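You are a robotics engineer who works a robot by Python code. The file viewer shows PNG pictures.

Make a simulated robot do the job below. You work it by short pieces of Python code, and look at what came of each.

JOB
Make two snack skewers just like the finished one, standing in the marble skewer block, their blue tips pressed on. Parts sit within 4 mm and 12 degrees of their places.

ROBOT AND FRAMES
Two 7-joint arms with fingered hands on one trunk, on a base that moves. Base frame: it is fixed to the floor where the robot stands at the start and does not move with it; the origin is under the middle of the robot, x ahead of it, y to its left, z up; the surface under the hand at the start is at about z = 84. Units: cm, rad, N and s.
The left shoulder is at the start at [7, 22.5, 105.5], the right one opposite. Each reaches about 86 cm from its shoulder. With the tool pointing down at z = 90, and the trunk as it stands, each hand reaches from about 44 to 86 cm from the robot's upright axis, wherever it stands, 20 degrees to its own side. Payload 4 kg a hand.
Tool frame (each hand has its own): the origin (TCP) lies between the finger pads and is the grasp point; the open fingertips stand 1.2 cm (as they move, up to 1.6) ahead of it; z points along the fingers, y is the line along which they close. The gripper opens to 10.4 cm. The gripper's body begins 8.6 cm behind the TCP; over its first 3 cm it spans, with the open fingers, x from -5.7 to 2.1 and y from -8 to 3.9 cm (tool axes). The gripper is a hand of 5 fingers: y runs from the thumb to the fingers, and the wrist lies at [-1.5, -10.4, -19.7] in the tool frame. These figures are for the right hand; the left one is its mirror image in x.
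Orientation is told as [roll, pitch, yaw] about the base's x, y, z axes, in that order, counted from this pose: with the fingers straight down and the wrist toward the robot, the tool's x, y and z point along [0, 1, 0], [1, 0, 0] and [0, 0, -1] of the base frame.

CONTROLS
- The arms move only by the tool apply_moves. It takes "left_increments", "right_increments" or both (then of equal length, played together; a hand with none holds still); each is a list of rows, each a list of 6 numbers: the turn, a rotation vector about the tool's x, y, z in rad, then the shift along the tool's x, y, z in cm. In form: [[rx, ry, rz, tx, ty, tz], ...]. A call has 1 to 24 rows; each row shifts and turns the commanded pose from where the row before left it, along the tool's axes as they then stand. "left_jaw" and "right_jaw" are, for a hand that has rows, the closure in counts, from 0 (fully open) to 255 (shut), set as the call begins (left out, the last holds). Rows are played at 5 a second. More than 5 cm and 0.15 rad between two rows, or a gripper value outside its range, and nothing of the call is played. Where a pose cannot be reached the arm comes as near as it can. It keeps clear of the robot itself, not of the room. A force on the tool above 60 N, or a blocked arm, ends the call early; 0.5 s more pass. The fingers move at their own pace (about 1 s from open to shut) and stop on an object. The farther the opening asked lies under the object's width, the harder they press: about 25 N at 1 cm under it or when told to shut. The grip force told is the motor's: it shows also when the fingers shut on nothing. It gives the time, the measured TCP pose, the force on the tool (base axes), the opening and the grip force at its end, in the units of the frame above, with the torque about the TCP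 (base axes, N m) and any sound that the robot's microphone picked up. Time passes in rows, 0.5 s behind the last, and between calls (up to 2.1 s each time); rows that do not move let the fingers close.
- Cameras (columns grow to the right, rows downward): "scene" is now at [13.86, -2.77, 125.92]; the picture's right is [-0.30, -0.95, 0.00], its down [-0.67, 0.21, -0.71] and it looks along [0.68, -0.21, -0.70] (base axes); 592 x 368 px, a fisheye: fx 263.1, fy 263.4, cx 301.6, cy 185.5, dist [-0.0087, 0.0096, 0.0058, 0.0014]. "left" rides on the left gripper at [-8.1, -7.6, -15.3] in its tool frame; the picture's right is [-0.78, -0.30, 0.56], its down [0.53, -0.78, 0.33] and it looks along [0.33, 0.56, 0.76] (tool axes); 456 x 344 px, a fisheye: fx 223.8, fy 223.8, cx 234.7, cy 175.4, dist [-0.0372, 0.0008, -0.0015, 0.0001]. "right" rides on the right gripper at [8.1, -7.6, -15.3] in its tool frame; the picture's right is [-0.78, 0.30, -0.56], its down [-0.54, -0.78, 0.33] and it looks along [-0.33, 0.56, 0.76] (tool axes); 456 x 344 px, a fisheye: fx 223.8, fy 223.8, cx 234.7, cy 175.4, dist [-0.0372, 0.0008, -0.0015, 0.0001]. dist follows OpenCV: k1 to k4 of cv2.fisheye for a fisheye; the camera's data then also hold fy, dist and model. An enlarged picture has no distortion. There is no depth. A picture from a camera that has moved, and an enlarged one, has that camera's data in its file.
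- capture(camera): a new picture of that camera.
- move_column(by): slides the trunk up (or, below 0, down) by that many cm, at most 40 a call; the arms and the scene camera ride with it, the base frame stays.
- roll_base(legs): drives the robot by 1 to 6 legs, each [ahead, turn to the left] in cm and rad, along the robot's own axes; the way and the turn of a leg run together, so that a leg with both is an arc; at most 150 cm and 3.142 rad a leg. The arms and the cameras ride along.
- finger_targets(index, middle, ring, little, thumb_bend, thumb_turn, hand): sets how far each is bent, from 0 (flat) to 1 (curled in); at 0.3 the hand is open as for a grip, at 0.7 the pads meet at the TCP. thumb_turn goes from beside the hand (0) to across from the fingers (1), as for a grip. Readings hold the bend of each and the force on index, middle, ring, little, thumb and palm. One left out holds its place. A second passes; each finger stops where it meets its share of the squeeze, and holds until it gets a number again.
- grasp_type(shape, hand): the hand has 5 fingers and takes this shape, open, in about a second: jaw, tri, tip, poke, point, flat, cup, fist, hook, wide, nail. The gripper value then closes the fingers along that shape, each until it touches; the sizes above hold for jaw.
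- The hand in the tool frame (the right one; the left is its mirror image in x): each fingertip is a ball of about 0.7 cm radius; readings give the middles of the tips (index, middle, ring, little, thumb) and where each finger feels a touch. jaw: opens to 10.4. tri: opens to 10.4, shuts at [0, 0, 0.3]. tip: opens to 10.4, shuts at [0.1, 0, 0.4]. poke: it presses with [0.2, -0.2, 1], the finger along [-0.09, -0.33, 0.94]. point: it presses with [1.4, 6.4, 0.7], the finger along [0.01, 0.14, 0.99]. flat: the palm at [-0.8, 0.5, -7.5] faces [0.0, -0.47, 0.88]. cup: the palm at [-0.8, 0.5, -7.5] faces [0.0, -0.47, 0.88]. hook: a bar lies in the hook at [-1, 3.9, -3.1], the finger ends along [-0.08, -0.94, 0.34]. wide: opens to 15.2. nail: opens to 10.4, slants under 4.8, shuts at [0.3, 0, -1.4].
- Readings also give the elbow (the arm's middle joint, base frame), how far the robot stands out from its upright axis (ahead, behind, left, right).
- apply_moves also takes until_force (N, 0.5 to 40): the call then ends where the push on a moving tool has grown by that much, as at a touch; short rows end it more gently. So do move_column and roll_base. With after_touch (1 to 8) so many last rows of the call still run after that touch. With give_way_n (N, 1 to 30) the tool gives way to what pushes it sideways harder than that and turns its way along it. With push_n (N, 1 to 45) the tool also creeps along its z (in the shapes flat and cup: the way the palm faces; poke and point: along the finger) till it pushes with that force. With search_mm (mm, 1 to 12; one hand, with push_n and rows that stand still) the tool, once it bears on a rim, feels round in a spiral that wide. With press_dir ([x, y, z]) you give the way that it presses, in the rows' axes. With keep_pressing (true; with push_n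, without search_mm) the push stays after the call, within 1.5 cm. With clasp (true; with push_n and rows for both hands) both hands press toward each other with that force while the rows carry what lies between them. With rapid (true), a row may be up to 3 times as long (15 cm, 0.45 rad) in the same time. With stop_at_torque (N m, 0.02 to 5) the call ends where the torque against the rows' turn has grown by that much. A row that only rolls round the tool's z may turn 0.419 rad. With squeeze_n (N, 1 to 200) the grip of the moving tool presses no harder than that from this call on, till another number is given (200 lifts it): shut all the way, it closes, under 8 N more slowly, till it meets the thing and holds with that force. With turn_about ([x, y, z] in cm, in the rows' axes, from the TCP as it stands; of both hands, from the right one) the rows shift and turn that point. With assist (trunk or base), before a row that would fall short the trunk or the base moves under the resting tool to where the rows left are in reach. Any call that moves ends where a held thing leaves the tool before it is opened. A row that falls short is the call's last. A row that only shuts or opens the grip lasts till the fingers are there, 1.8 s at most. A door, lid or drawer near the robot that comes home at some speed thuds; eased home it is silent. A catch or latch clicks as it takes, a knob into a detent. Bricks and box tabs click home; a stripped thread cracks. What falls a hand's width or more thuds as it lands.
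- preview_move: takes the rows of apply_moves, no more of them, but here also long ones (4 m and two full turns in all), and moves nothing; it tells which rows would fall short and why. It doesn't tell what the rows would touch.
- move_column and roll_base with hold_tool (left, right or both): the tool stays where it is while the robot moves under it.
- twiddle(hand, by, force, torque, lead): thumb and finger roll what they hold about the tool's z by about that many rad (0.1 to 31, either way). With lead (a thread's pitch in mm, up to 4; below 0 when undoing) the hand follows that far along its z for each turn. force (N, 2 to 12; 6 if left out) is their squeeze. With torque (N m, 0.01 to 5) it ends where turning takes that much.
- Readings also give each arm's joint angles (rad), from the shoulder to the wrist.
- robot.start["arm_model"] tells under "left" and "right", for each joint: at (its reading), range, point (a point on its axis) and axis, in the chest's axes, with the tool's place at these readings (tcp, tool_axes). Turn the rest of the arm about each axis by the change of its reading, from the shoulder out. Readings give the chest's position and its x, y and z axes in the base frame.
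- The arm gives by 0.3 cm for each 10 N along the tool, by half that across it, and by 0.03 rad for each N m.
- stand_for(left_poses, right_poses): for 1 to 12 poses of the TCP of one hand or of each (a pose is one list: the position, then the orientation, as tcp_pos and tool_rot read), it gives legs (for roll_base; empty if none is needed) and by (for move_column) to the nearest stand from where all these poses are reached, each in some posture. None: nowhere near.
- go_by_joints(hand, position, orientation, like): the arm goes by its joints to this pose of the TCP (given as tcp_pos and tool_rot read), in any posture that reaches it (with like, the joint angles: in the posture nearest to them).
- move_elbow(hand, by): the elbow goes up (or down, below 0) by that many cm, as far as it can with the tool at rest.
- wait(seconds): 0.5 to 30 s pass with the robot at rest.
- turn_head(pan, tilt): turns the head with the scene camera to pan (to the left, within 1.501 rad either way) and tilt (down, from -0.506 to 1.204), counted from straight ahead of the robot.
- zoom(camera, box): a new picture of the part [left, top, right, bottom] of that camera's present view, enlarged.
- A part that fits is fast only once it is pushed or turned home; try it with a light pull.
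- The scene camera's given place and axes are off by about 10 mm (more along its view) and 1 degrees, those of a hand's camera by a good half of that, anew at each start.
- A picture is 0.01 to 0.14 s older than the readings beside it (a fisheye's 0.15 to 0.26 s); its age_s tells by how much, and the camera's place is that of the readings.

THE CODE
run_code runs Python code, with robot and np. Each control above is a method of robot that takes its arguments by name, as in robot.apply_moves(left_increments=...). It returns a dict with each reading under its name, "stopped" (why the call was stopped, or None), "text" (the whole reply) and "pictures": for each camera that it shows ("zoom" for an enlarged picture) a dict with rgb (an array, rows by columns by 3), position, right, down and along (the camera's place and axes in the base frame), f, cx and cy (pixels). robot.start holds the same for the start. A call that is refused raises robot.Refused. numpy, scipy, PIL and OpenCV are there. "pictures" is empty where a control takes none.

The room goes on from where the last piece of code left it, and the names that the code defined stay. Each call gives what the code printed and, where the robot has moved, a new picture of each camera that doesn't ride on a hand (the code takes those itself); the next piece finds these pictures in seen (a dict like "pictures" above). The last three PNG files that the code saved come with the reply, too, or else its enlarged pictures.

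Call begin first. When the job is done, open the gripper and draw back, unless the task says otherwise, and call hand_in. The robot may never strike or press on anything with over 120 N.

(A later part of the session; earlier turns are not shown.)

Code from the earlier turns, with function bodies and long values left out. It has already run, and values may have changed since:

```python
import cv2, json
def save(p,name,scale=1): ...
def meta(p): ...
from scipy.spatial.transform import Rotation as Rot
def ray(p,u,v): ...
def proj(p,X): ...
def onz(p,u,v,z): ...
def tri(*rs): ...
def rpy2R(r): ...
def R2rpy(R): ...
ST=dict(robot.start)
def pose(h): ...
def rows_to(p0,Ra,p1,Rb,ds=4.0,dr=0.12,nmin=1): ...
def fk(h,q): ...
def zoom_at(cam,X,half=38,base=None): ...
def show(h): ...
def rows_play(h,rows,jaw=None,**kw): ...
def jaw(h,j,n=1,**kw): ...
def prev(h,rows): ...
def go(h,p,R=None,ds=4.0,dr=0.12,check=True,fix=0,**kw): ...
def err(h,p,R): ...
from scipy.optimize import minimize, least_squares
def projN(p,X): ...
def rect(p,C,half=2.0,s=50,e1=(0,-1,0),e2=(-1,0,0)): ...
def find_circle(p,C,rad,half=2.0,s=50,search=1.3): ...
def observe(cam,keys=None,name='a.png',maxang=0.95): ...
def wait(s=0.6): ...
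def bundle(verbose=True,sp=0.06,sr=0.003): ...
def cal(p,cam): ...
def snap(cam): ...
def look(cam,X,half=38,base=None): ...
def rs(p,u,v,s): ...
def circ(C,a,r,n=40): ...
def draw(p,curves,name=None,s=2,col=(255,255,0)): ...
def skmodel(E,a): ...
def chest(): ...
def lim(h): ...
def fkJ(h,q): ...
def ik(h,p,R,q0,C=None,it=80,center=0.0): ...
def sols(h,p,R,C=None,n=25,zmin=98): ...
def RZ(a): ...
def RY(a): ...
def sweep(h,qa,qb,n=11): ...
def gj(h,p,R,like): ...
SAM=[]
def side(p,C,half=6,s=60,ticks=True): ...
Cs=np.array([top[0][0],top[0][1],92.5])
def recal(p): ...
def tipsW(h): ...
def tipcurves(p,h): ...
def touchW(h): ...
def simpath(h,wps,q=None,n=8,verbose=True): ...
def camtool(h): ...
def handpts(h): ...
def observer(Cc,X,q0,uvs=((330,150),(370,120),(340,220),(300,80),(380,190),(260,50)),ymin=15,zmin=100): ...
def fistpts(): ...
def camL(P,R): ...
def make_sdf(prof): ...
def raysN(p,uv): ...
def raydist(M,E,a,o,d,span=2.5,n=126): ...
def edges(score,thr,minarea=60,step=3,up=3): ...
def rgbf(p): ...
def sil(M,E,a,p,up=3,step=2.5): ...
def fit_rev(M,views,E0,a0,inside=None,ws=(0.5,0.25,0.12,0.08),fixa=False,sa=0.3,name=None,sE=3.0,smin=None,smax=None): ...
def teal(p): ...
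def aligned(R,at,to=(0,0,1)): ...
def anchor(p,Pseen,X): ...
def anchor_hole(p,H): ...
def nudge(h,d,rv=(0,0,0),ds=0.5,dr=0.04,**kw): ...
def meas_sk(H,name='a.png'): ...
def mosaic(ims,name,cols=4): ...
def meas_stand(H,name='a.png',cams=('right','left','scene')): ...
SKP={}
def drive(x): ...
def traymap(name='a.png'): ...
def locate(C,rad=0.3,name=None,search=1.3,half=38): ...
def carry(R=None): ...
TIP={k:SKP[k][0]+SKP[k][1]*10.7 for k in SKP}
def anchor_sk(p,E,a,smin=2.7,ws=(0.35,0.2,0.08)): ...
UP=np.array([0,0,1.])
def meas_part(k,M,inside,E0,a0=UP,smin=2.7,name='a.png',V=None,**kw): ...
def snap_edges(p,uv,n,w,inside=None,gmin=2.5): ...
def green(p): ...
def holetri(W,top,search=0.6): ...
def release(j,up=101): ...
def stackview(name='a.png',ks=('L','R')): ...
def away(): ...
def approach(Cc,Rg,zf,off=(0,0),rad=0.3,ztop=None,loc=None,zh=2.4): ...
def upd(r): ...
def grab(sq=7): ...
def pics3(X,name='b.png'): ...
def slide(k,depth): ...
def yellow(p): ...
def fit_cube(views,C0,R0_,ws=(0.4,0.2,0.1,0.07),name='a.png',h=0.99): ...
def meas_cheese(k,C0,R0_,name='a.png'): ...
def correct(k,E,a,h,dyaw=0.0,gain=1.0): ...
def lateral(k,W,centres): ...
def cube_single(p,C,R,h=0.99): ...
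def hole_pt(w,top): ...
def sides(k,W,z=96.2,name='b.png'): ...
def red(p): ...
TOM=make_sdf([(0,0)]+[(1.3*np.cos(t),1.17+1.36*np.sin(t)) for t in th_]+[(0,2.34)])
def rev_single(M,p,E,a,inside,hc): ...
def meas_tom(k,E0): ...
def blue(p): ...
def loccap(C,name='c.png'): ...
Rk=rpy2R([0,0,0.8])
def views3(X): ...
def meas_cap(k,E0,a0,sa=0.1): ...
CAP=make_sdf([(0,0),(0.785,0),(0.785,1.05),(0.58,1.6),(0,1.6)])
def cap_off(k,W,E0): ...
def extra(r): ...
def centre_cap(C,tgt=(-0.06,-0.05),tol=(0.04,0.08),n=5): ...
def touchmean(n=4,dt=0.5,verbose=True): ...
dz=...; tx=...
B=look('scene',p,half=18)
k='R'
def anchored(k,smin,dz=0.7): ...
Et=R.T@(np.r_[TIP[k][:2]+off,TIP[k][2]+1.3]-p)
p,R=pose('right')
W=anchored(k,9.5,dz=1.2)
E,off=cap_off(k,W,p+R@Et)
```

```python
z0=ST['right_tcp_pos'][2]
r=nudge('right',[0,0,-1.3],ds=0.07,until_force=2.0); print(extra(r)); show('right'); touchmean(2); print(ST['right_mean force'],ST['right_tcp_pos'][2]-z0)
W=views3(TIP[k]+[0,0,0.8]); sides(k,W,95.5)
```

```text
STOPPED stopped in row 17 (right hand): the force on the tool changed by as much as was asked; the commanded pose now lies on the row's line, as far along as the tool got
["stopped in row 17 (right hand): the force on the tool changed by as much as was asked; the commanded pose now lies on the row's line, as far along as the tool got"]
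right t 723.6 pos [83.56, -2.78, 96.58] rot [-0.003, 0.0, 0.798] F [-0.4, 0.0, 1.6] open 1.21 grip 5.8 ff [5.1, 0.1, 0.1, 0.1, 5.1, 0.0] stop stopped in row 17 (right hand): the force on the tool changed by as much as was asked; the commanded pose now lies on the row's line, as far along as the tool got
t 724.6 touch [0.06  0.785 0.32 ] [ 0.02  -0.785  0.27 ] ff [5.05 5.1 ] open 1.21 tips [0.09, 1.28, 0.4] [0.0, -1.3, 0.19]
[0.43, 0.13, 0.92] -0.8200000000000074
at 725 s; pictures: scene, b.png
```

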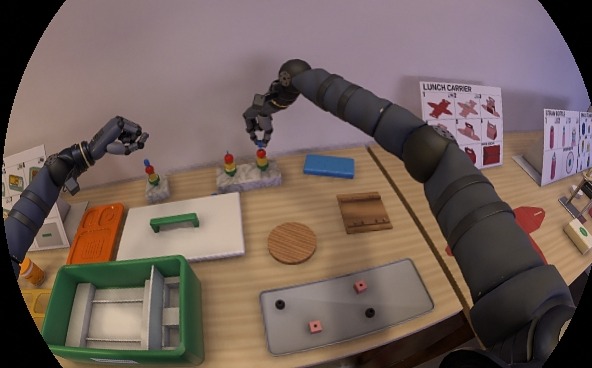

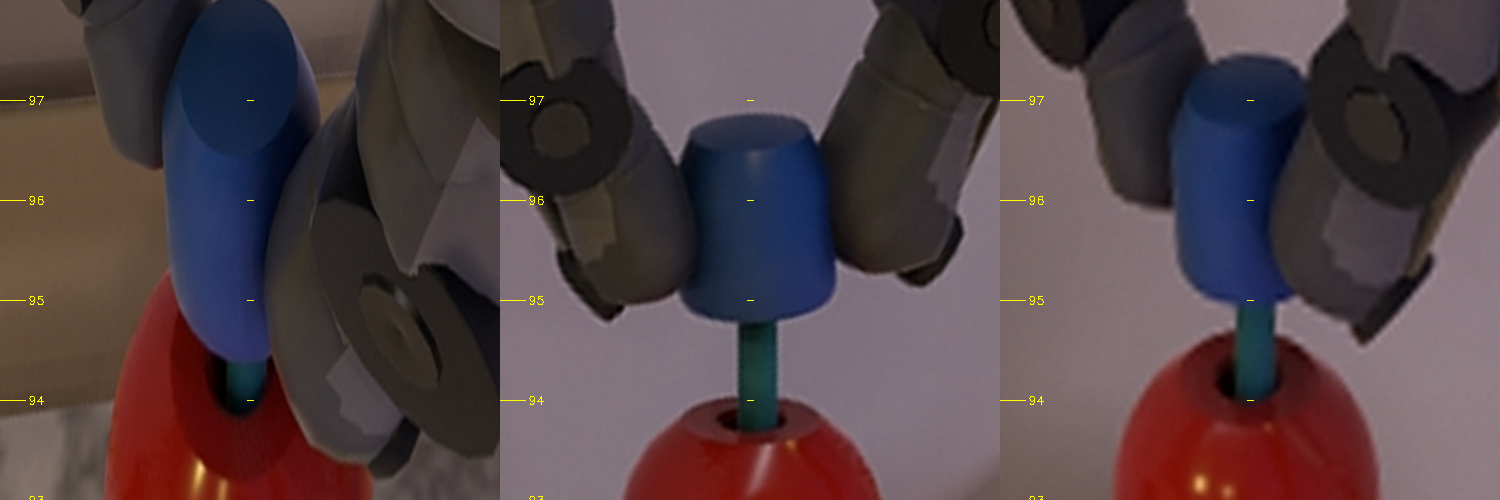

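```python
SHAFT=make_sdf([(0,-3),(0.195,-3),(0.195,3),(0,3)])
def single3(M,p,E,inside,tilt=True,ws=(0.6,0.35,0.2,0.1,0.07),hc=0.8,srange=None,fixz=False):
    n_=E+UP*hc-p['position']; nh=np.array([n_[0],n_[1],0]); nh/=np.linalg.norm(nh); e1=np.cross(nh,UP); x=np.zeros(3)
    def un(x): a=UP+e1*x[2]*tilt; a=a/np.linalg.norm(a); return E+x[0]*e1+x[1]*UP*(not fixz),a
    for w in ws:
        E_,a=un(x); sc=p['f']/((E-p['position'])@p['along']); uv,nn=sil(M,E_,a,p); uv=snap_edges(p,uv,nn,max(2.5,w*sc),inside); d=raysN(p,uv)
        if srange is not None and len(d):
            zz=p['position'][2]+d[:,2]*((E-p['position'])@nh)/(d@nh); d=d[(zz>srange[0])&(zz<srange[1])]
        if len(d)<4: return x*np.nan,e1,0
        res=lambda x:np.r_[raydist(M,*un(x),p['position'],d),x*[0.03,0.03,0.1]]
        x=least_squares(res,x,loss='cauchy',f_scale=max(0.025,w/3),jac=lambda x:np.stack([(res(x+dx)-res(x-dx))/(2*dx.sum()) for dx in np.eye(3)*4e-3],1),max_nfev=15).x
    return x,e1,int((np.abs(res(x)[:-3])<0.04).sum())
def capstate(k,zb=95.4,W=None,name='b.png',P=None):
    P=TIP[k] if P is None else P
    W=W or views3(P+[0,0,0.8]); A=[];L=[];Tl=[];S=[];gap=[]
    for w in W[1:]:
        xt,e1,nt=single3(TOM,w,np.array([P[0],P[1],91.8]),red,tilt=False,hc=1.17)
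        xc,e1,nc=single3(CAP,w,np.array([P[0],P[1],zb+xt[1]]),blue)
        xs,e1,ns=single3(SHAFT,w,np.array([P[0],P[1],94.5]),teal,tilt=False,fixz=True,ws=(0.35,0.2,0.08),srange=(93.9+xt[1],95.3+xt[1]))
        g=zb+xc[1]-(91.8+2.34); print('  ',w['cam'],'cap lat %.3f tilt %.3f (n %d)  shaft lat %.3f (n %d)  tomato lat %.3f dz %.2f  gap over tomato %.3f'%(xc[0],xc[2],nc,xs[0],ns,xt[0],xt[1],g))
        A.append(e1[:2]);L.append(xc[0]);Tl.append(xc[2]);S.append(xs[0]);gap.append(g)
    Ai=np.linalg.inv(np.array(A)); out=dict(cap=Ai@L,tilt=Ai@Tl,shaft=Ai@S,gap=np.mean(gap)); print(out)
    mosaic([side(w,np.array([P[0],P[1],95.3]),half=2.5,s=100) for w in W],name,3); return out
st=capstate(k,W=W)
Ps=np.array([Cs[0],Cs[1],95.7]); Ws=[None,cal(SAM[4],'left'),look('scene',Ps+[0,0,-0.5],half=18)]; Ws[0]=Ws[1]
print('sample'); sts=capstate('R',zb=94.9,W=Ws,name='a.png',P=Ps)
```

```text
left cap lat 0.091 tilt -0.073 (n 62)  shaft lat 0.067 (n 24)  tomato lat 0.012 dz -0.33  gap over tomato 1.246
   scene cap lat 0.052 tilt -0.069 (n 57)  shaft lat 0.050 (n 21)  tomato lat -0.033 dz 0.10  gap over tomato 1.249
{'cap': array([-0.075, -0.051]), 'tilt': array([0.044, 0.068]), 'shaft': array([-0.048, -0.049]), 'gap': np.float64(1.2474836112066612)}
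sample
   left cap lat 0.074 tilt -0.001 (n 75)  shaft lat 0.068 (n 5)  tomato lat 0.079 dz 0.13  gap over tomato 0.624
   scene cap lat 0.025 tilt 0.003 (n 88)  shaft lat nan (n 0)  tomato lat 0.025 dz 0.16  gap over tomato 0.636
{'cap': array([-0.12 , -0.093]), 'tilt': array([0.011, 0.002]), 'shaft': array([nan, nan]), 'gap': np.float64(0.6298996399554468)}
at 725 s; pictures: b.png, a.png
```

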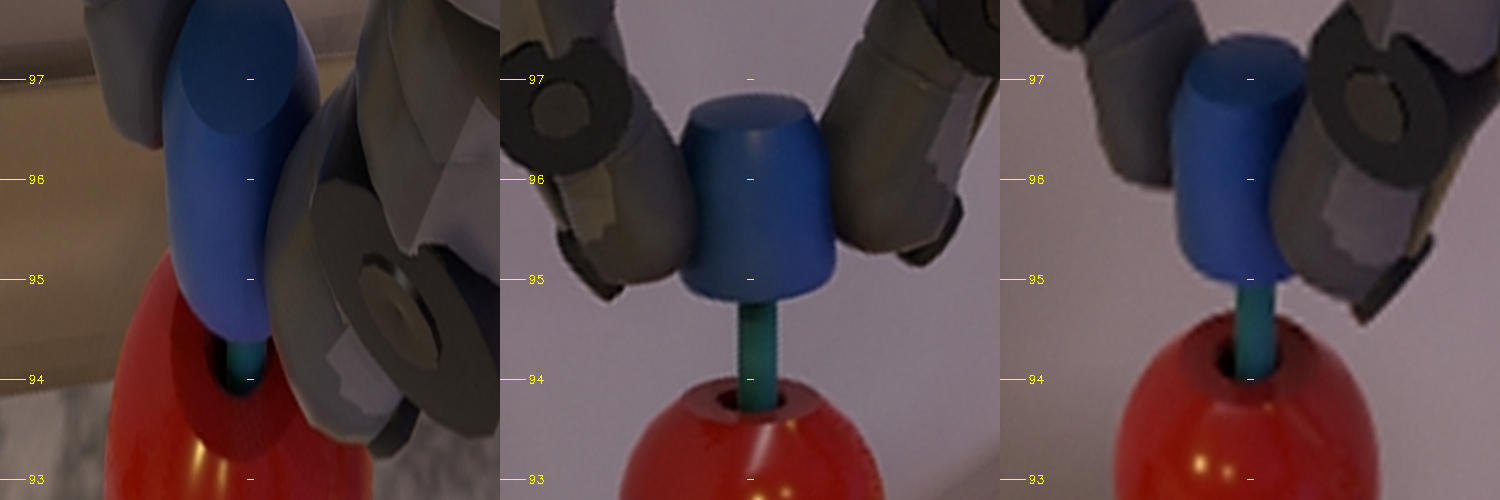

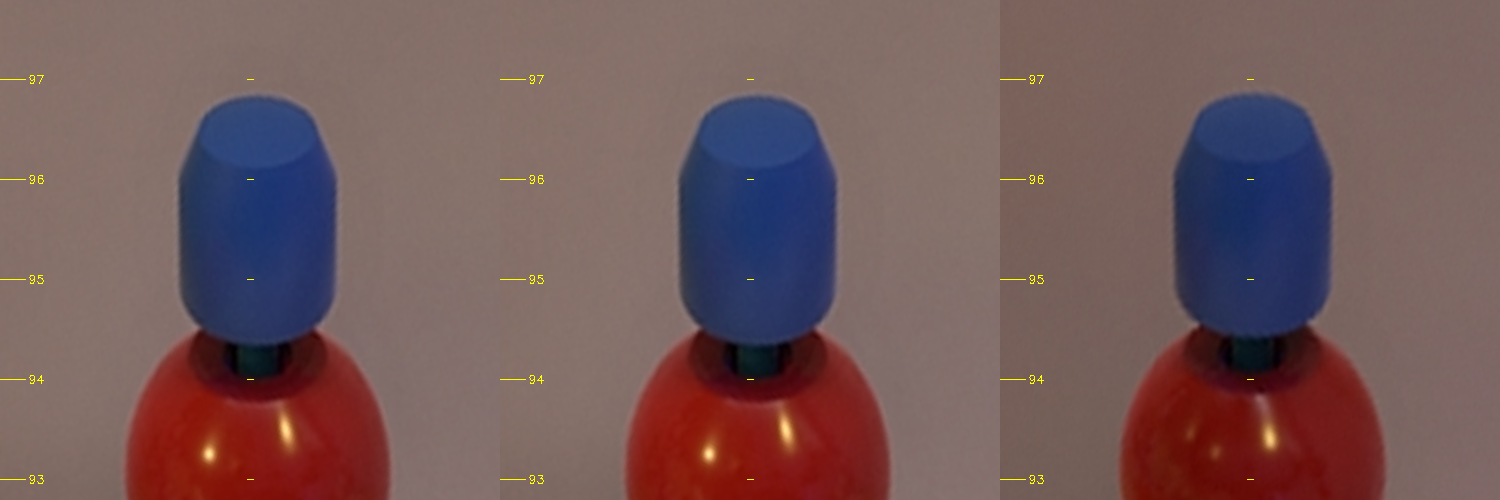

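```python
def pivot(a,piv,shift=(0,0,0)):
    p,R=pose('right'); rv=np.cross(np.r_[a,1.0],UP); Q=Rot.from_rotvec(rv).as_matrix()
    return nudge('right',piv+Q@(p-piv)-p+np.array(shift),rv,ds=0.1,dr=0.02)
p,R=pose('right'); pivot(st['tilt'],p+[0,0,-1.0],[0.02,0.02,0.0]); touchmean(2); print(ST['right_mean force'])
st=capstate(k)
```

```text
t 727.1 touch [0.055 0.775 0.27 ] [ 0.035 -0.815  0.15 ] ff [4.9 5. ] open 1.21 tips [0.09, 1.28, 0.4] [0.0, -1.3, 0.19]
[0.03, 0.53, 0.07]
   left cap lat 0.085 tilt 0.012 (n 64)  shaft lat 0.067 (n 26)  tomato lat 0.010 dz -0.33  gap over tomato 1.271
   scene cap lat 0.009 tilt -0.001 (n 59)  shaft lat 0.004 (n 20)  tomato lat -0.073 dz 0.09  gap over tomato 1.242
{'cap': array([-0.096, -0.007]), 'tilt': array([-0.014,  0.001]), 'shaft': array([-0.077, -0.003]), 'gap': np.float64(1.2561748500225747)}
at 727 s; pictures: scene, b.png
```

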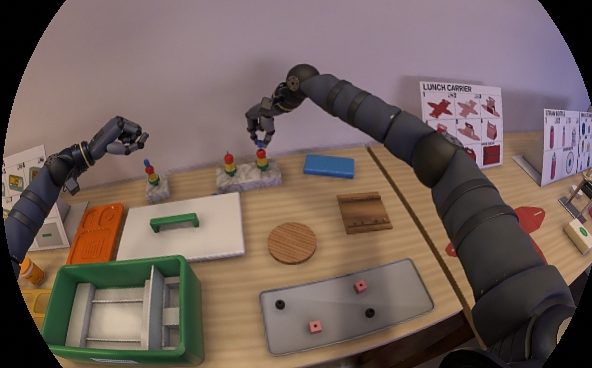

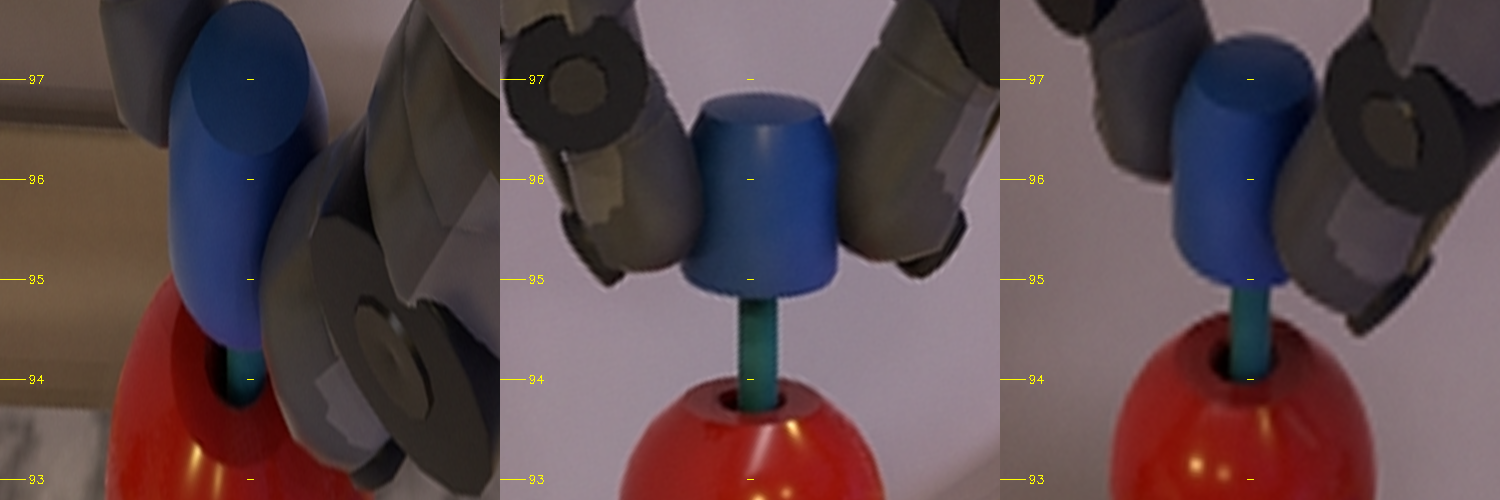

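```python
r=jaw('right',255,n=2,squeeze_n=17); show('right'); print(ST['right_touch'])
z0=ST['right_tcp_pos'][2]
if min(ST['right_finger forces'][0],ST['right_finger forces'][4])>9:
    r=nudge('right',[0,0,-0.7],ds=0.08,until_force=6.0); print(extra(r)); show('right'); print(ST['right_touch'],ST['right_tcp_pos'][2]-z0)
    wait(0.5); show('right'); print(ST['right_mean force'])
st=capstate(k,zb=95.2)
```

```text
right t 727.9 pos [83.54, -2.84, 96.46] rot [0.024, -0.08, 0.797] F [0.4, 0.5, -0.7] open 1.16 grip 17.0 ff [15.4, 0.0, 0.0, 0.0, 15.2, 0.1] stop None
[[0.16, 0.77, 0.28], None, None, None, [0.12, -0.67, 0.23]]
[]
right t 730.0 pos [83.54, -2.9, 95.99] rot [0.021, -0.084, 0.795] F [1.1, -0.4, 5.3] open 1.07 grip 17.1 ff [15.5, 0.1, 0.1, 0.0, 15.4, 0.0] stop None
[[0.09, 0.77, 0.31], None, None, None, [0.13, -0.84, 0.18]] -0.46999999999999886
right t 730.5 pos [83.56, -2.91, 95.94] rot [0.021, -0.084, 0.795] F [0.0, -1.2, 4.8] open 1.11 grip 17.2 ff [16.1, 0.1, 0.0, 0.1, 16.0, 0.0] stop None
[0.15, 0.01, 4.98]
   left cap lat 0.288 tilt -0.031 (n 47)  shaft lat -0.153 (n 11)  tomato lat 0.172 dz -0.02  gap over tomato 1.065
   scene cap lat -0.055 tilt 0.006 (n 54)  shaft lat -0.060 (n 15)  tomato lat -0.131 dz -0.05  gap over tomato 1.045
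{'cap': array([-0.38 ,  0.064]), 'tilt': array([ 0.041, -0.007]), 'shaft': array([0.145, 0.057]), 'gap': np.float64(1.0546936036418586)}
at 730 s; pictures: scene, b.png
```

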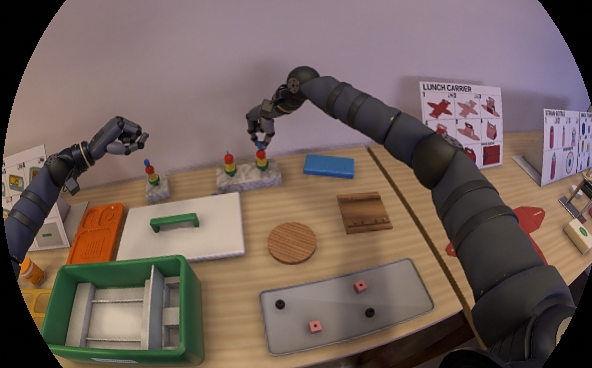

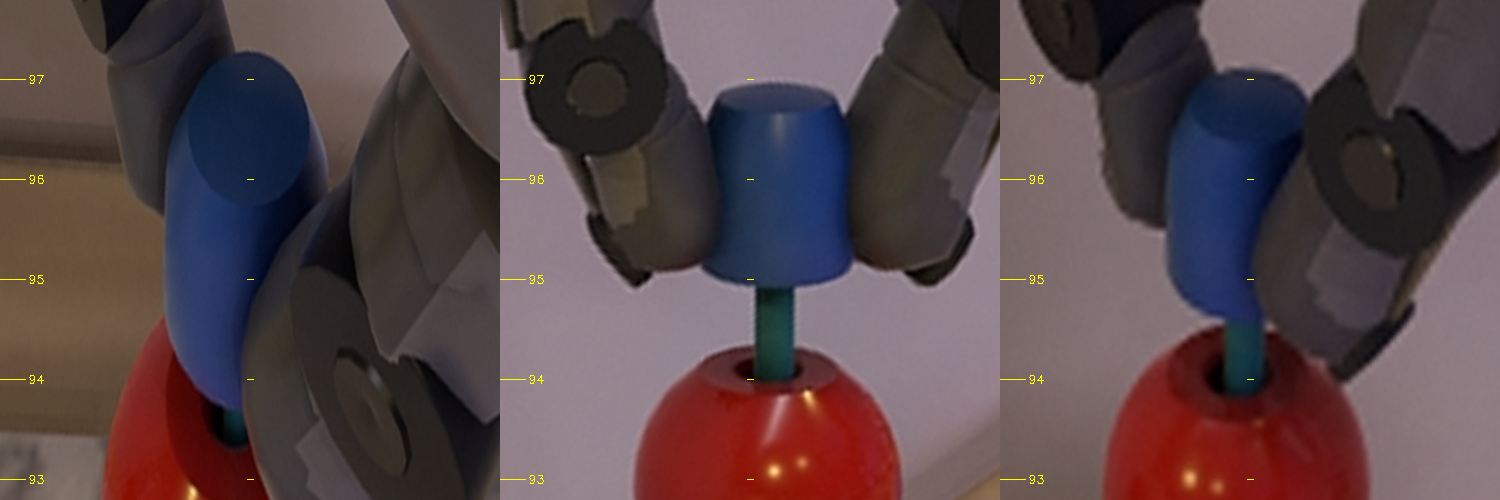

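```python
z0=ST['right_tcp_pos'][2]
r=nudge('right',[0.03,0,-0.55],ds=0.08,until_force=6.0); print(extra(r)); show('right'); print(ST['right_touch'],ST['right_tcp_pos'][2]-z0)
wait(0.5); show('right'); print(ST['right_mean force'])
st=capstate(k,zb=94.95)
```

```text
['heard: snap']
right t 732.3 pos [83.51, -2.77, 95.71] rot [0.021, -0.084, 0.795] F [0.3, 0.0, 6.9] open 1.12 grip 16.9 ff [16.3, 0.1, 0.0, 0.0, 15.8, 0.0] stop None
[[0.29, 0.73, 0.32], None, None, None, [0.23, -0.83, 0.18]] -0.23000000000000398
right t 732.8 pos [83.51, -2.78, 95.7] rot [0.022, -0.087, 0.795] F [0.5, 0.5, 6.9] open 1.15 grip 16.9 ff [16.3, 0.0, 0.0, 0.1, 15.8, 0.0] stop None
[0.78, 0.01, 6.49]
   left cap lat 0.244 tilt 0.028 (n 55)  shaft lat -0.122 (n 7)  tomato lat 0.195 dz -0.01  gap over tomato 0.528
   scene cap lat -0.099 tilt -0.010 (n 54)  shaft lat nan (n 0)  tomato lat -0.172 dz -0.05  gap over tomato 0.500
{'cap': array([-0.356,  0.107]), 'tilt': array([-0.041,  0.011]), 'shaft': array([nan, nan]), 'gap': np.float64(0.514328877465303)}
at 733 s; pictures: scene, b.png
```

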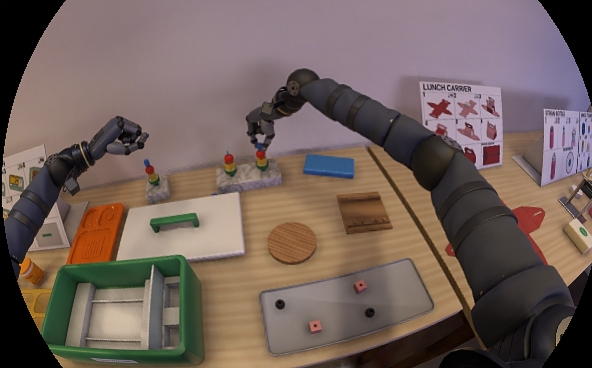

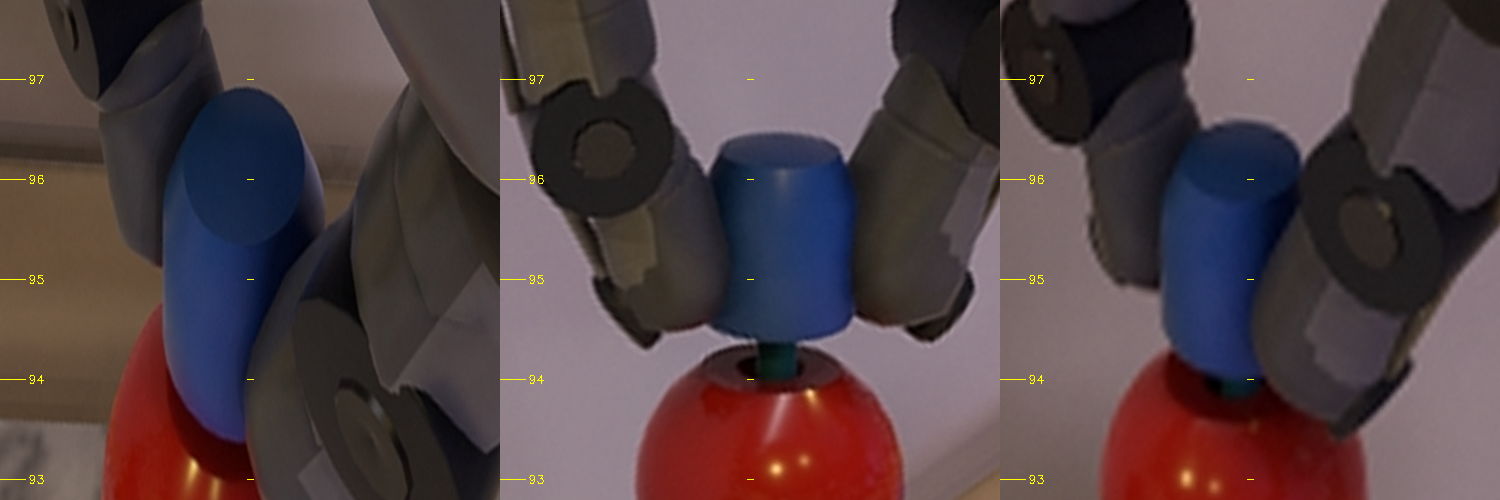

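```python
import inspect
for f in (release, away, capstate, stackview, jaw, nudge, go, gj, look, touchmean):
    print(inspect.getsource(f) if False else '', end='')
r=nudge('right',[0,0,0.15],ds=0.08)
show('right')
r=jaw('right',190,n=3)
show('right')
```

```text
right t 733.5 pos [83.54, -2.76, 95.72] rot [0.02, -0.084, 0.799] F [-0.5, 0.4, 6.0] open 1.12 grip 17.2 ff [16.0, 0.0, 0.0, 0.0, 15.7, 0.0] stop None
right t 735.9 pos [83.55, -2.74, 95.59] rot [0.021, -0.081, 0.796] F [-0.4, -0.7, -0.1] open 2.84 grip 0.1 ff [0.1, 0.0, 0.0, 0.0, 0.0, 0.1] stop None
at 736 s; pictures: scene
```

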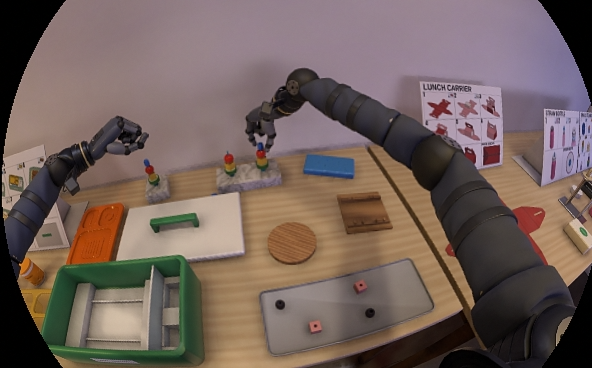

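```python
r=nudge('right',[0,0,3.5],ds=0.6); show('right')
r=nudge('right',[0,0,4],ds=1.5); show('right')
wait(1.0)
import dis
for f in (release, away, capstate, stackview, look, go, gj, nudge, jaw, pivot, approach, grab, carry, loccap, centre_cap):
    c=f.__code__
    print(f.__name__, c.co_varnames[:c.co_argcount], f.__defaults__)
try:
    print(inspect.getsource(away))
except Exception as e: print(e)
stackview('sv')
```

```text
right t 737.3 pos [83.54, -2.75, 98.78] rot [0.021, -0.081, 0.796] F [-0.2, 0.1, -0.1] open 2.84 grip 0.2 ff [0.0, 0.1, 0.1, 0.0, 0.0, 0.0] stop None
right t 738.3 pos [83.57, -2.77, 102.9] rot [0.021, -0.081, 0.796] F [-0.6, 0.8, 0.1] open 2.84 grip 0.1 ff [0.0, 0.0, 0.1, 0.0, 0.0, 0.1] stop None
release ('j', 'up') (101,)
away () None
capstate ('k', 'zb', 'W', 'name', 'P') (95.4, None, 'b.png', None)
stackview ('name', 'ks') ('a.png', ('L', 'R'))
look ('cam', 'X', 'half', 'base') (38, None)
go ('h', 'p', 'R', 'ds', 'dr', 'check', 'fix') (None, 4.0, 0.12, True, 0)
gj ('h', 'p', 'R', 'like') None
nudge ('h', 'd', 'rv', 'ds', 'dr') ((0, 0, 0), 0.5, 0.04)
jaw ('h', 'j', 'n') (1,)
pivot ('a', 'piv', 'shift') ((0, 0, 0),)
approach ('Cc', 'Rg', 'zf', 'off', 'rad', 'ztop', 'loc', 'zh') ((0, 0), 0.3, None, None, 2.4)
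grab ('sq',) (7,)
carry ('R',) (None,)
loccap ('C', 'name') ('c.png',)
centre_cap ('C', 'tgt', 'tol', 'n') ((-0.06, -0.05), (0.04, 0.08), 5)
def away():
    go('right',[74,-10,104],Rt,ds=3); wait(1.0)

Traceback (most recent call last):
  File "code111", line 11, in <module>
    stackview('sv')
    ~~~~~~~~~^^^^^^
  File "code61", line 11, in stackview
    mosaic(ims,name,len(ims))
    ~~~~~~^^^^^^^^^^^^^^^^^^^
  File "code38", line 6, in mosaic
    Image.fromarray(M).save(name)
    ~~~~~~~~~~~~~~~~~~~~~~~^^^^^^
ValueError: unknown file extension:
at 739 s; pictures: scene, 1476_zoom.png, 1478_zoom.png, 1480_zoom.png
```

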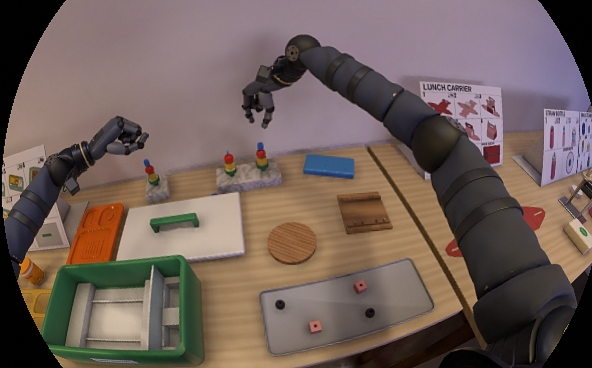

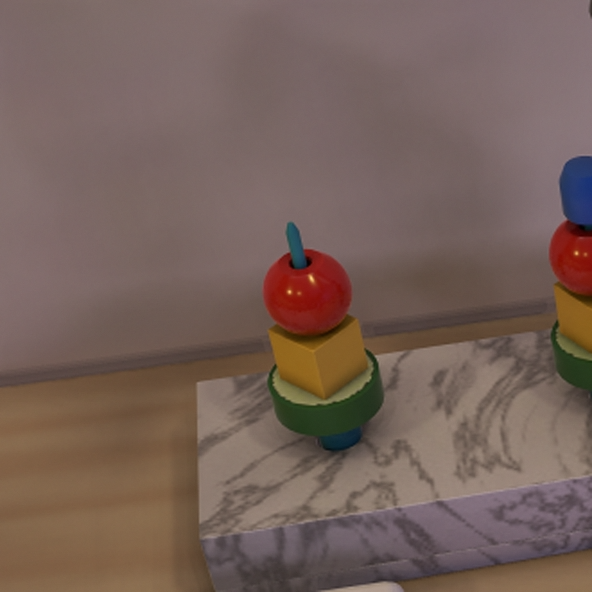

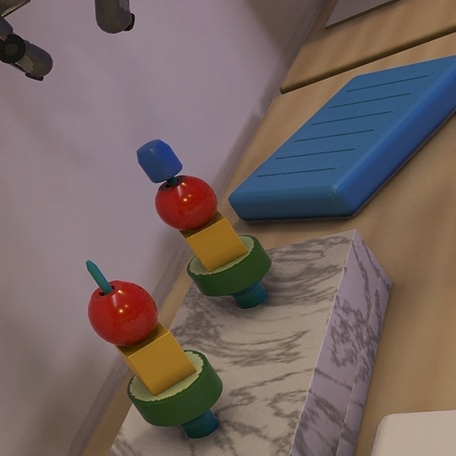

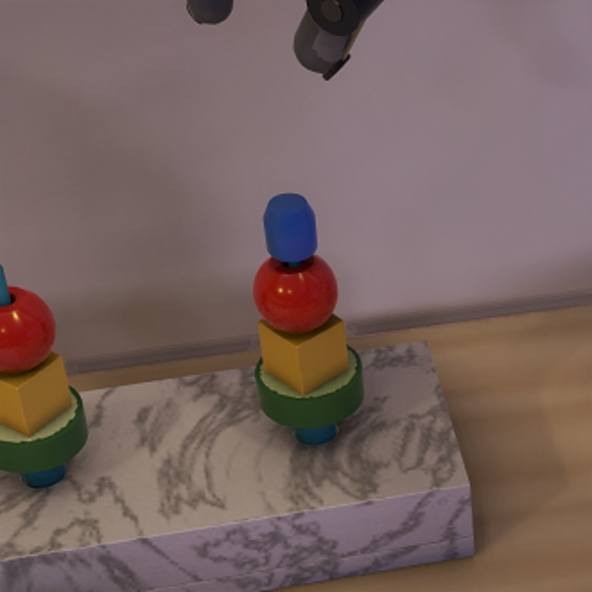

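```python
st=capstate('R',zb=94.8)
C=np.array([78.5,12,84.8])
V=[look(c,C,half=h) for c,h in (('left',40),('scene',25),('right',40))]
mosaic([cv2.resize(np.asarray(v['rgb']).astype(np.uint8),(600,600)) for v in V],'a.png',3)
print([v['position'] for v in V])
```

```text
   left cap lat 0.173 tilt -0.005 (n 74)  shaft lat 0.166 (n 8)  tomato lat 0.114 dz 0.04  gap over tomato 0.548
   scene cap lat -0.037 tilt 0.008 (n 80)  shaft lat nan (n 0)  tomato lat -0.110 dz 0.05  gap over tomato 0.520
{'cap': array([-0.231,  0.043]), 'tilt': array([ 0.011, -0.008]), 'shaft': array([nan, nan]), 'gap': np.float64(0.5340307294497251)}
[array([ 60.298,  34.072, 109.64 ]), array([ 25.39 ,  -1.56 , 134.817]), array([ 72.576,  -3.47 , 117.701])]
at 739 s; pictures: b.png, a.png
```

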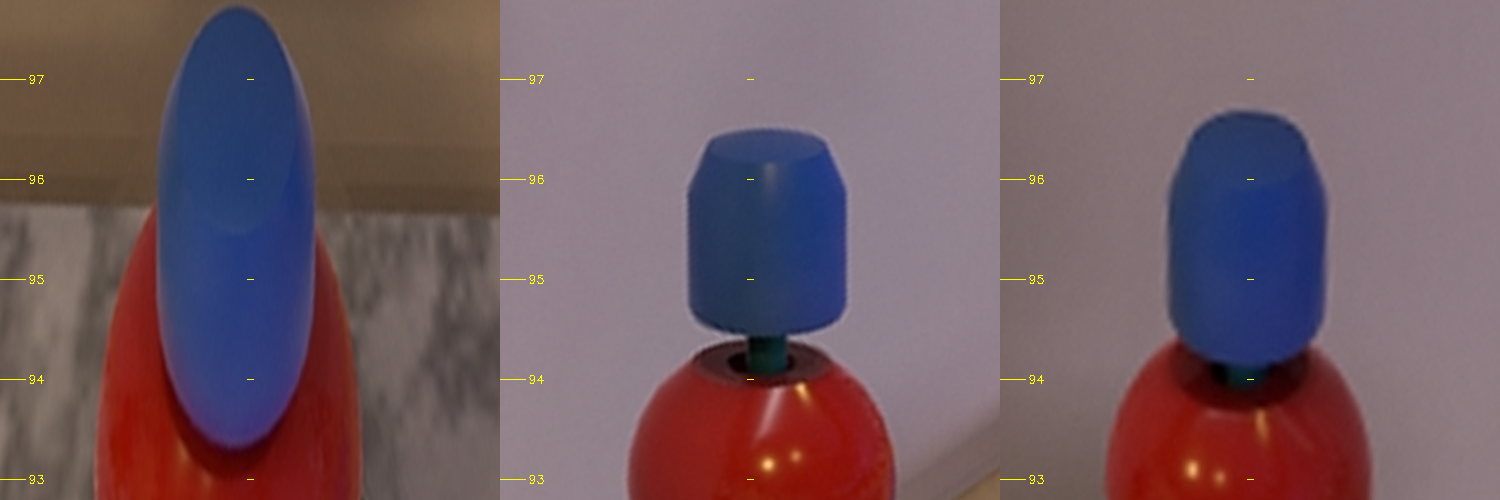

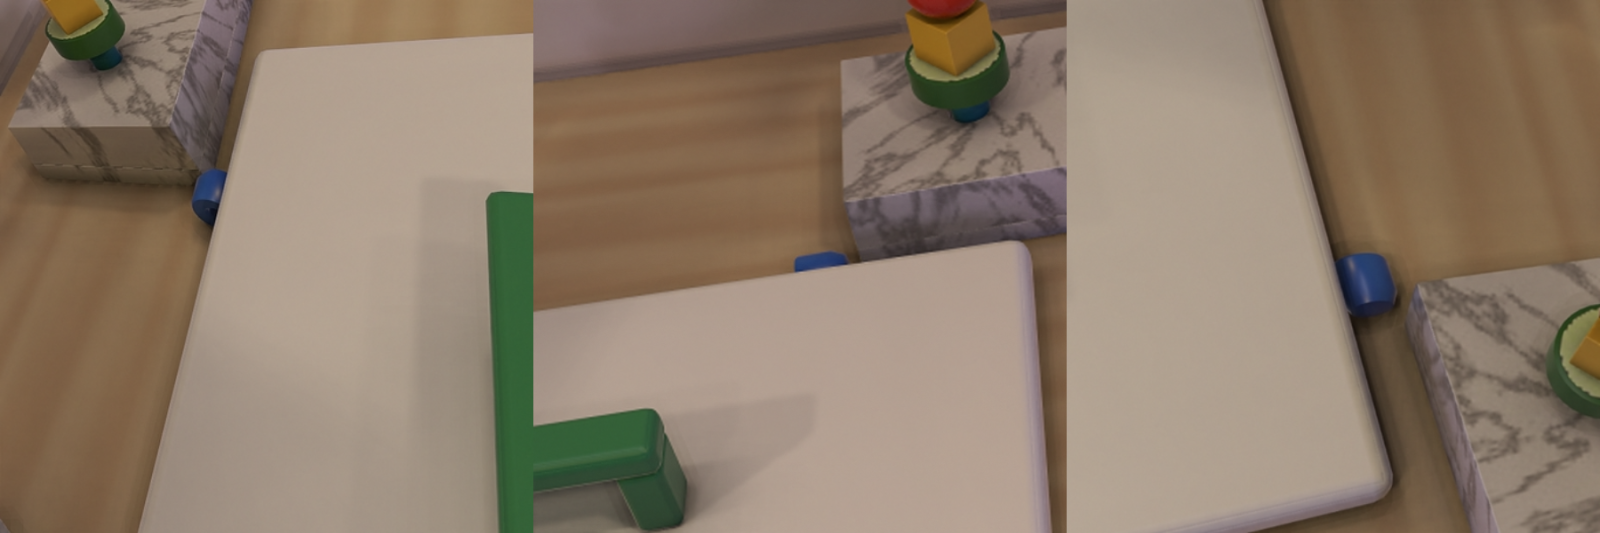

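```python
C=np.array([78.6,12,84.84])
V=[look(c,C,half=h) for c,h in (('left',30),('scene',18),('right',30))]
E,a,q=fit_rev(CAP,[V[0],V[2]],C+[0,0.8,0],[0,-1,0],blue,name='a.png',sE=[3,3,0.05])
print(E,a,q,'centre',E+0.8*a)
def gridrect(p,C,half=4,s=90):
    im,X=rect(p,C,half,s); im=im.copy(); n=im.shape[0]
    for y in np.arange(np.ceil(C[1]-half),C[1]+half):
        u=int(round((n-1)/2-(y-C[1])*s)); cv2.line(im,(u,0),(u,12),(255,255,0),1); cv2.putText(im,str(int(y)),(u+2,24),0,0.45,(255,255,0))
        for x in np.arange(np.ceil(C[0]-half),C[0]+half):
            v=int(round((n-1)/2-(x-C[0])*s)); cv2.drawMarker(im,(u,v),(255,255,0),cv2.MARKER_CROSS,5,1)
    for x in np.arange(np.ceil(C[0]-half),C[0]+half):
        v=int(round((n-1)/2-(x-C[0])*s)); cv2.putText(im,str(int(x)),(2,v-2),0,0.45,(255,255,0))
    return im
Vb=look('right',C,half=45)
mosaic([gridrect(Vb,np.array([79,11.5,z]),4,65) for z in (84.05,86.2,87.4)],'b.png',3)
print(ST['left_joint angles'],ST['left_elbow'],ST['right_joint angles'],ST['right_fingertips'])
print(ST["right joints allow a turn about the tool's z of"])
```

```text
[78.173 12.458 85.313] [-0.086 -0.983 -0.161] [(10, 18, -0.007), (47, 60, -0.011)] centre [78.105 11.672 85.184]
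[1.162, 1.033, -1.063, 1.381, 2.752, -0.726, -1.386] [36.4, 49.72, 107.05] [1.573, 0.255, -1.253, 0.923, 1.511, -1.108, -0.164] [[0.1, 1.95, 0.39], [-0.86, -0.42, -4.71], [-2.45, -0.64, -5.52], [-3.52, -0.86, -6.18], [0.09, -2.12, 0.16]]
[1.745, -0.524]
at 739 s; pictures: a.png, b.png
```

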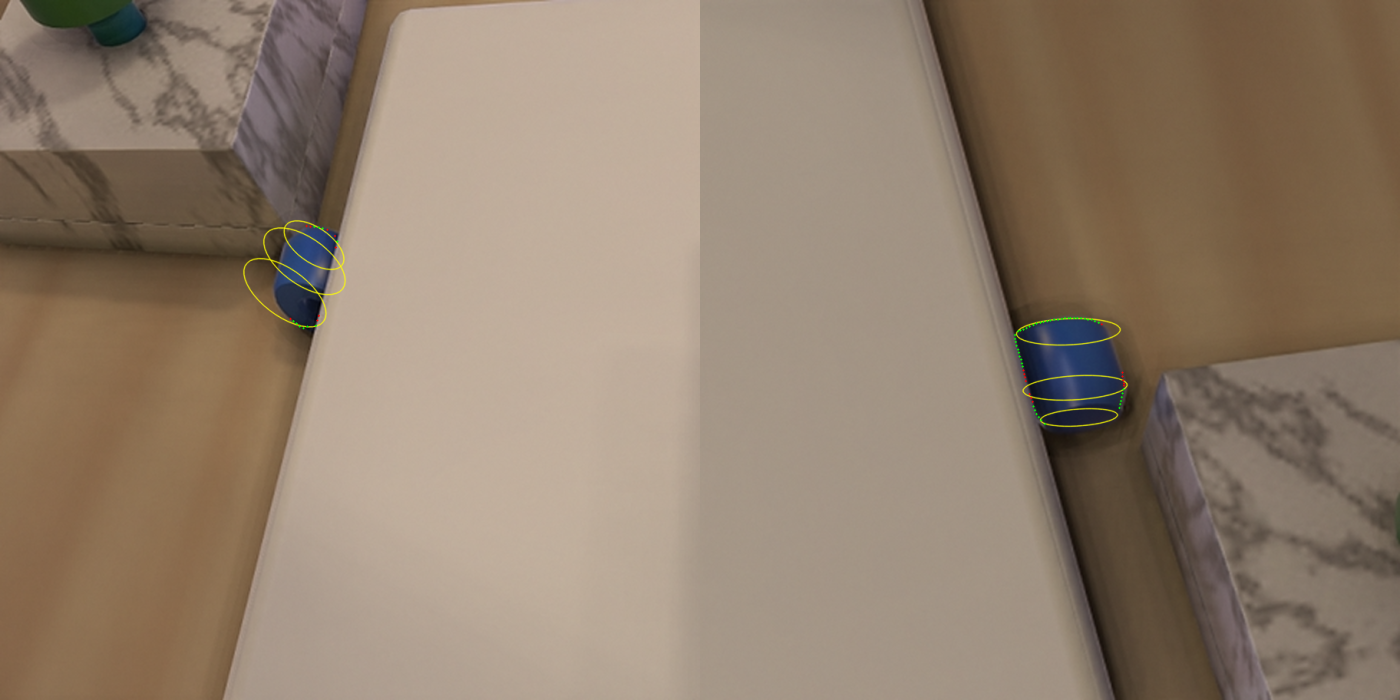

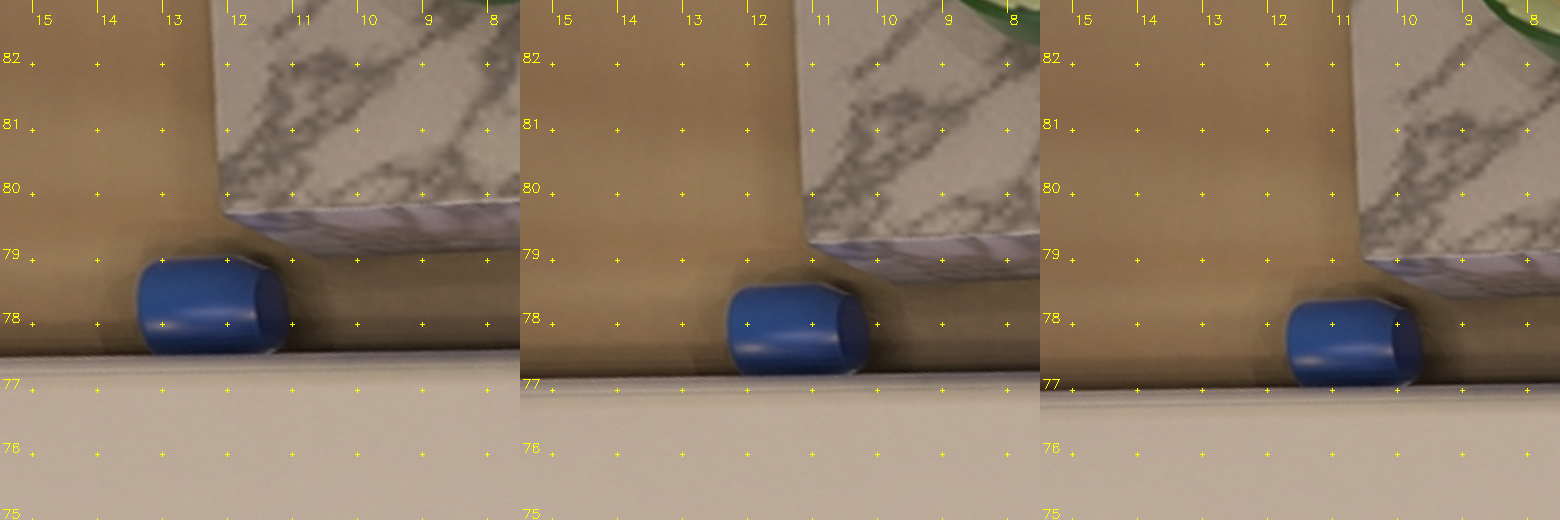

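```python
print(ST['chest position'])
for yaw in (-0.3,0,0.3):
    R=rpy2R([0,0,yaw]); print(yaw)
    for q,el,m in sols('left',[78,13,87],R,zmin=96): print('  ',q,el,m)
print('path')
q=simpath('left',[([76,18,104],rpy2R([0,0,0])),([78,13,87],rpy2R([0,0,0]))],n=5)
```

```text
[11.92, 0.01, 113.51]
-0.3
   [ 1.114  0.542 -1.067  1.469  0.842 -1.196  0.518] [ 45.631  37.92  101.504] 0.81
   [ 1.576  0.599 -1.788  1.469 -1.994  0.845 -2.359] [ 47.381  39.4   113.211] 0.64
0
   [ 1.272  0.544 -1.329  1.494  0.783 -1.247  0.985] [ 47.098  37.832 105.354] 0.76
   [ 1.576  0.548 -1.787  1.494 -2.154  1.033 -1.964] [ 48.208  37.925 113.226] 0.71
   [ 0.957  0.39  -0.816  1.493  0.493 -1.451  0.706] [45.196 33.609 96.733] 0.56
0.3
   [ 1.611  0.463 -1.842  1.463 -2.173  1.205 -1.643] [ 49.398  35.405 114.199] 0.69
   [ 1.376  0.482 -1.485  1.462  0.772 -1.377  1.349] [ 48.635  35.935 107.826] 0.63
   [ 1.052  0.378 -0.978  1.462  0.445 -1.567  1.077] [46.731 33.031 98.979] 0.44
path
[ 1.422  1.114 -1.381  1.581  2.46  -0.436 -0.907] 0.0 elb [ 35.252  51.198 111.467] 0.4
[ 1.952  1.061 -1.994  1.703  1.917 -0.272 -0.069] 0.0 elb [ 35.801  50.352 119.338] 0.57
[ 2.278  0.853 -2.375  1.745  1.479 -0.327  0.713] 0.0 elb [ 37.285  46.385 127.19 ] 0.19
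[ 2.324  0.684 -2.396  1.704  1.508 -0.567  0.936] 0.0 elb [ 39.323  42.242 130.514] 0.17
[ 2.314  0.512 -2.385  1.587  1.672 -0.808  1.   ] 0.001 elb [ 41.67   37.414 132.361] 0.18
[ 2.261  0.475 -2.413  1.593  1.604 -0.75   1.088] 0.0 elb [ 43.07   36.335 131.423] 0.15
[ 2.202  0.434 -2.44   1.587  1.53  -0.698  1.181] 0.0 elb [ 44.524  35.113 130.273] 0.13
[ 2.138  0.39  -2.462  1.568  1.453 -0.654  1.274] 0.0 elb [ 45.991  33.786 128.857] 0.1
[ 2.068  0.345 -2.48   1.538  1.375 -0.62   1.366] 0.0 elb [ 47.415  32.412 127.136] 0.09
[ 1.992  0.301 -2.492  1.494  1.3   -0.594  1.449] 0.0 elb [ 48.735  31.035 125.095] 0.07
at 739 s; pictures: none, as the robot has not moved
```

```python
RL=rpy2R([0,0,-0.2])
qb,e,pts,m=ik('left',[74,21,104],RL,[1.4,0.55,-1.4,1.49,1.0,-1.1,0.6]); print(qb,e,pts[3],m)
sweep('left',np.array(ST['left_joint angles']),qb)
```

```text
[ 1.578  0.821 -1.267  1.655  1.224 -1.352  0.626] 2.355768663925023e-05 [ 42.932  45.262 114.285] 0.6551868227904267
0.0 tcp [ 77.081  23.761 105.877] wrist [ 66.495  43.052 109.937] elbow [ 36.33   49.889 107.083]
0.1 tcp [ 75.335  21.401 105.099] wrist [ 66.805  41.13  111.321] elbow [ 37.124  49.479 107.56 ]
0.2 tcp [ 73.764  19.683 104.161] wrist [ 66.991  39.212 112.731] elbow [ 37.898  49.057 108.096]
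0.3 tcp [ 72.474  18.57  103.184] wrist [ 67.051  37.302 114.158] elbow [ 38.648  48.622 108.688]
0.4 tcp [ 71.541  17.999 102.288] wrist [ 66.986  35.405 115.591] elbow [ 39.37   48.176 109.337]
0.5 tcp [ 71.01   17.884 101.582] wrist [ 66.796  33.526 117.018] elbow [ 40.062  47.718 110.039]
0.6 tcp [ 70.896  18.133 101.168] wrist [ 66.482  31.669 118.431] elbow [ 40.718  47.248 110.793]
0.7 tcp [ 71.187  18.652 101.131] wrist [ 66.048  29.838 119.818] elbow [ 41.337  46.768 111.597]
0.8 tcp [ 71.846  19.355 101.548] wrist [ 65.496  28.038 121.17 ] elbow [ 41.914  46.276 112.449]
0.9 tcp [ 72.812  20.161 102.485] wrist [ 64.832  26.273 122.478] elbow [ 42.446  45.774 113.346]
1.0 tcp [ 74.  21. 104.] wrist [ 64.06   24.546 123.732] elbow [ 42.932  45.262 114.285]
at 739 s; pictures: none, as the robot has not moved
```

```python
r=gj('left',[74,21,104],RL,qb); print(extra(r))
r=upd(robot.grasp_type(shape='poke',hand='left')); wait(1.0); show('left'); print(ST['left_fingertips'],ST['left_bend'])
b=snap('left'); save(b,'a.png',2)
```

```text
left t 742.2 pos [74.07, 21.18, 103.98] rot [-0.004, 0.002, -0.199] F [0.6, -0.7, 0.4] open 9.62 grip 0.1 ff [0.0, 0.0, 0.0, 0.1, 0.0, 0.0] stop None
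[1.567, 0.815, -1.234, 1.648, 1.223, -1.374, 0.614] [43.06, 44.87, 113.44]
[]
left t 744.8 pos [74.09, 21.17, 103.93] rot [-0.004, 0.002, -0.201] F [0.2, 0.2, -0.2] open 0.04 grip 0.1 ff [0.0, 0.1, 0.0, 0.0, 0.0, 0.0] stop None
[[-0.2, 0.08, 0.31], [0.88, -0.37, -4.7], [2.47, -0.73, -5.47], [3.68, -0.93, -6.15], [-0.58, -0.26, -4.18]] [0.71, 0.93, 0.95, 0.96, 1.0, 1.0]
at 745 s; pictures: scene, a.png
```

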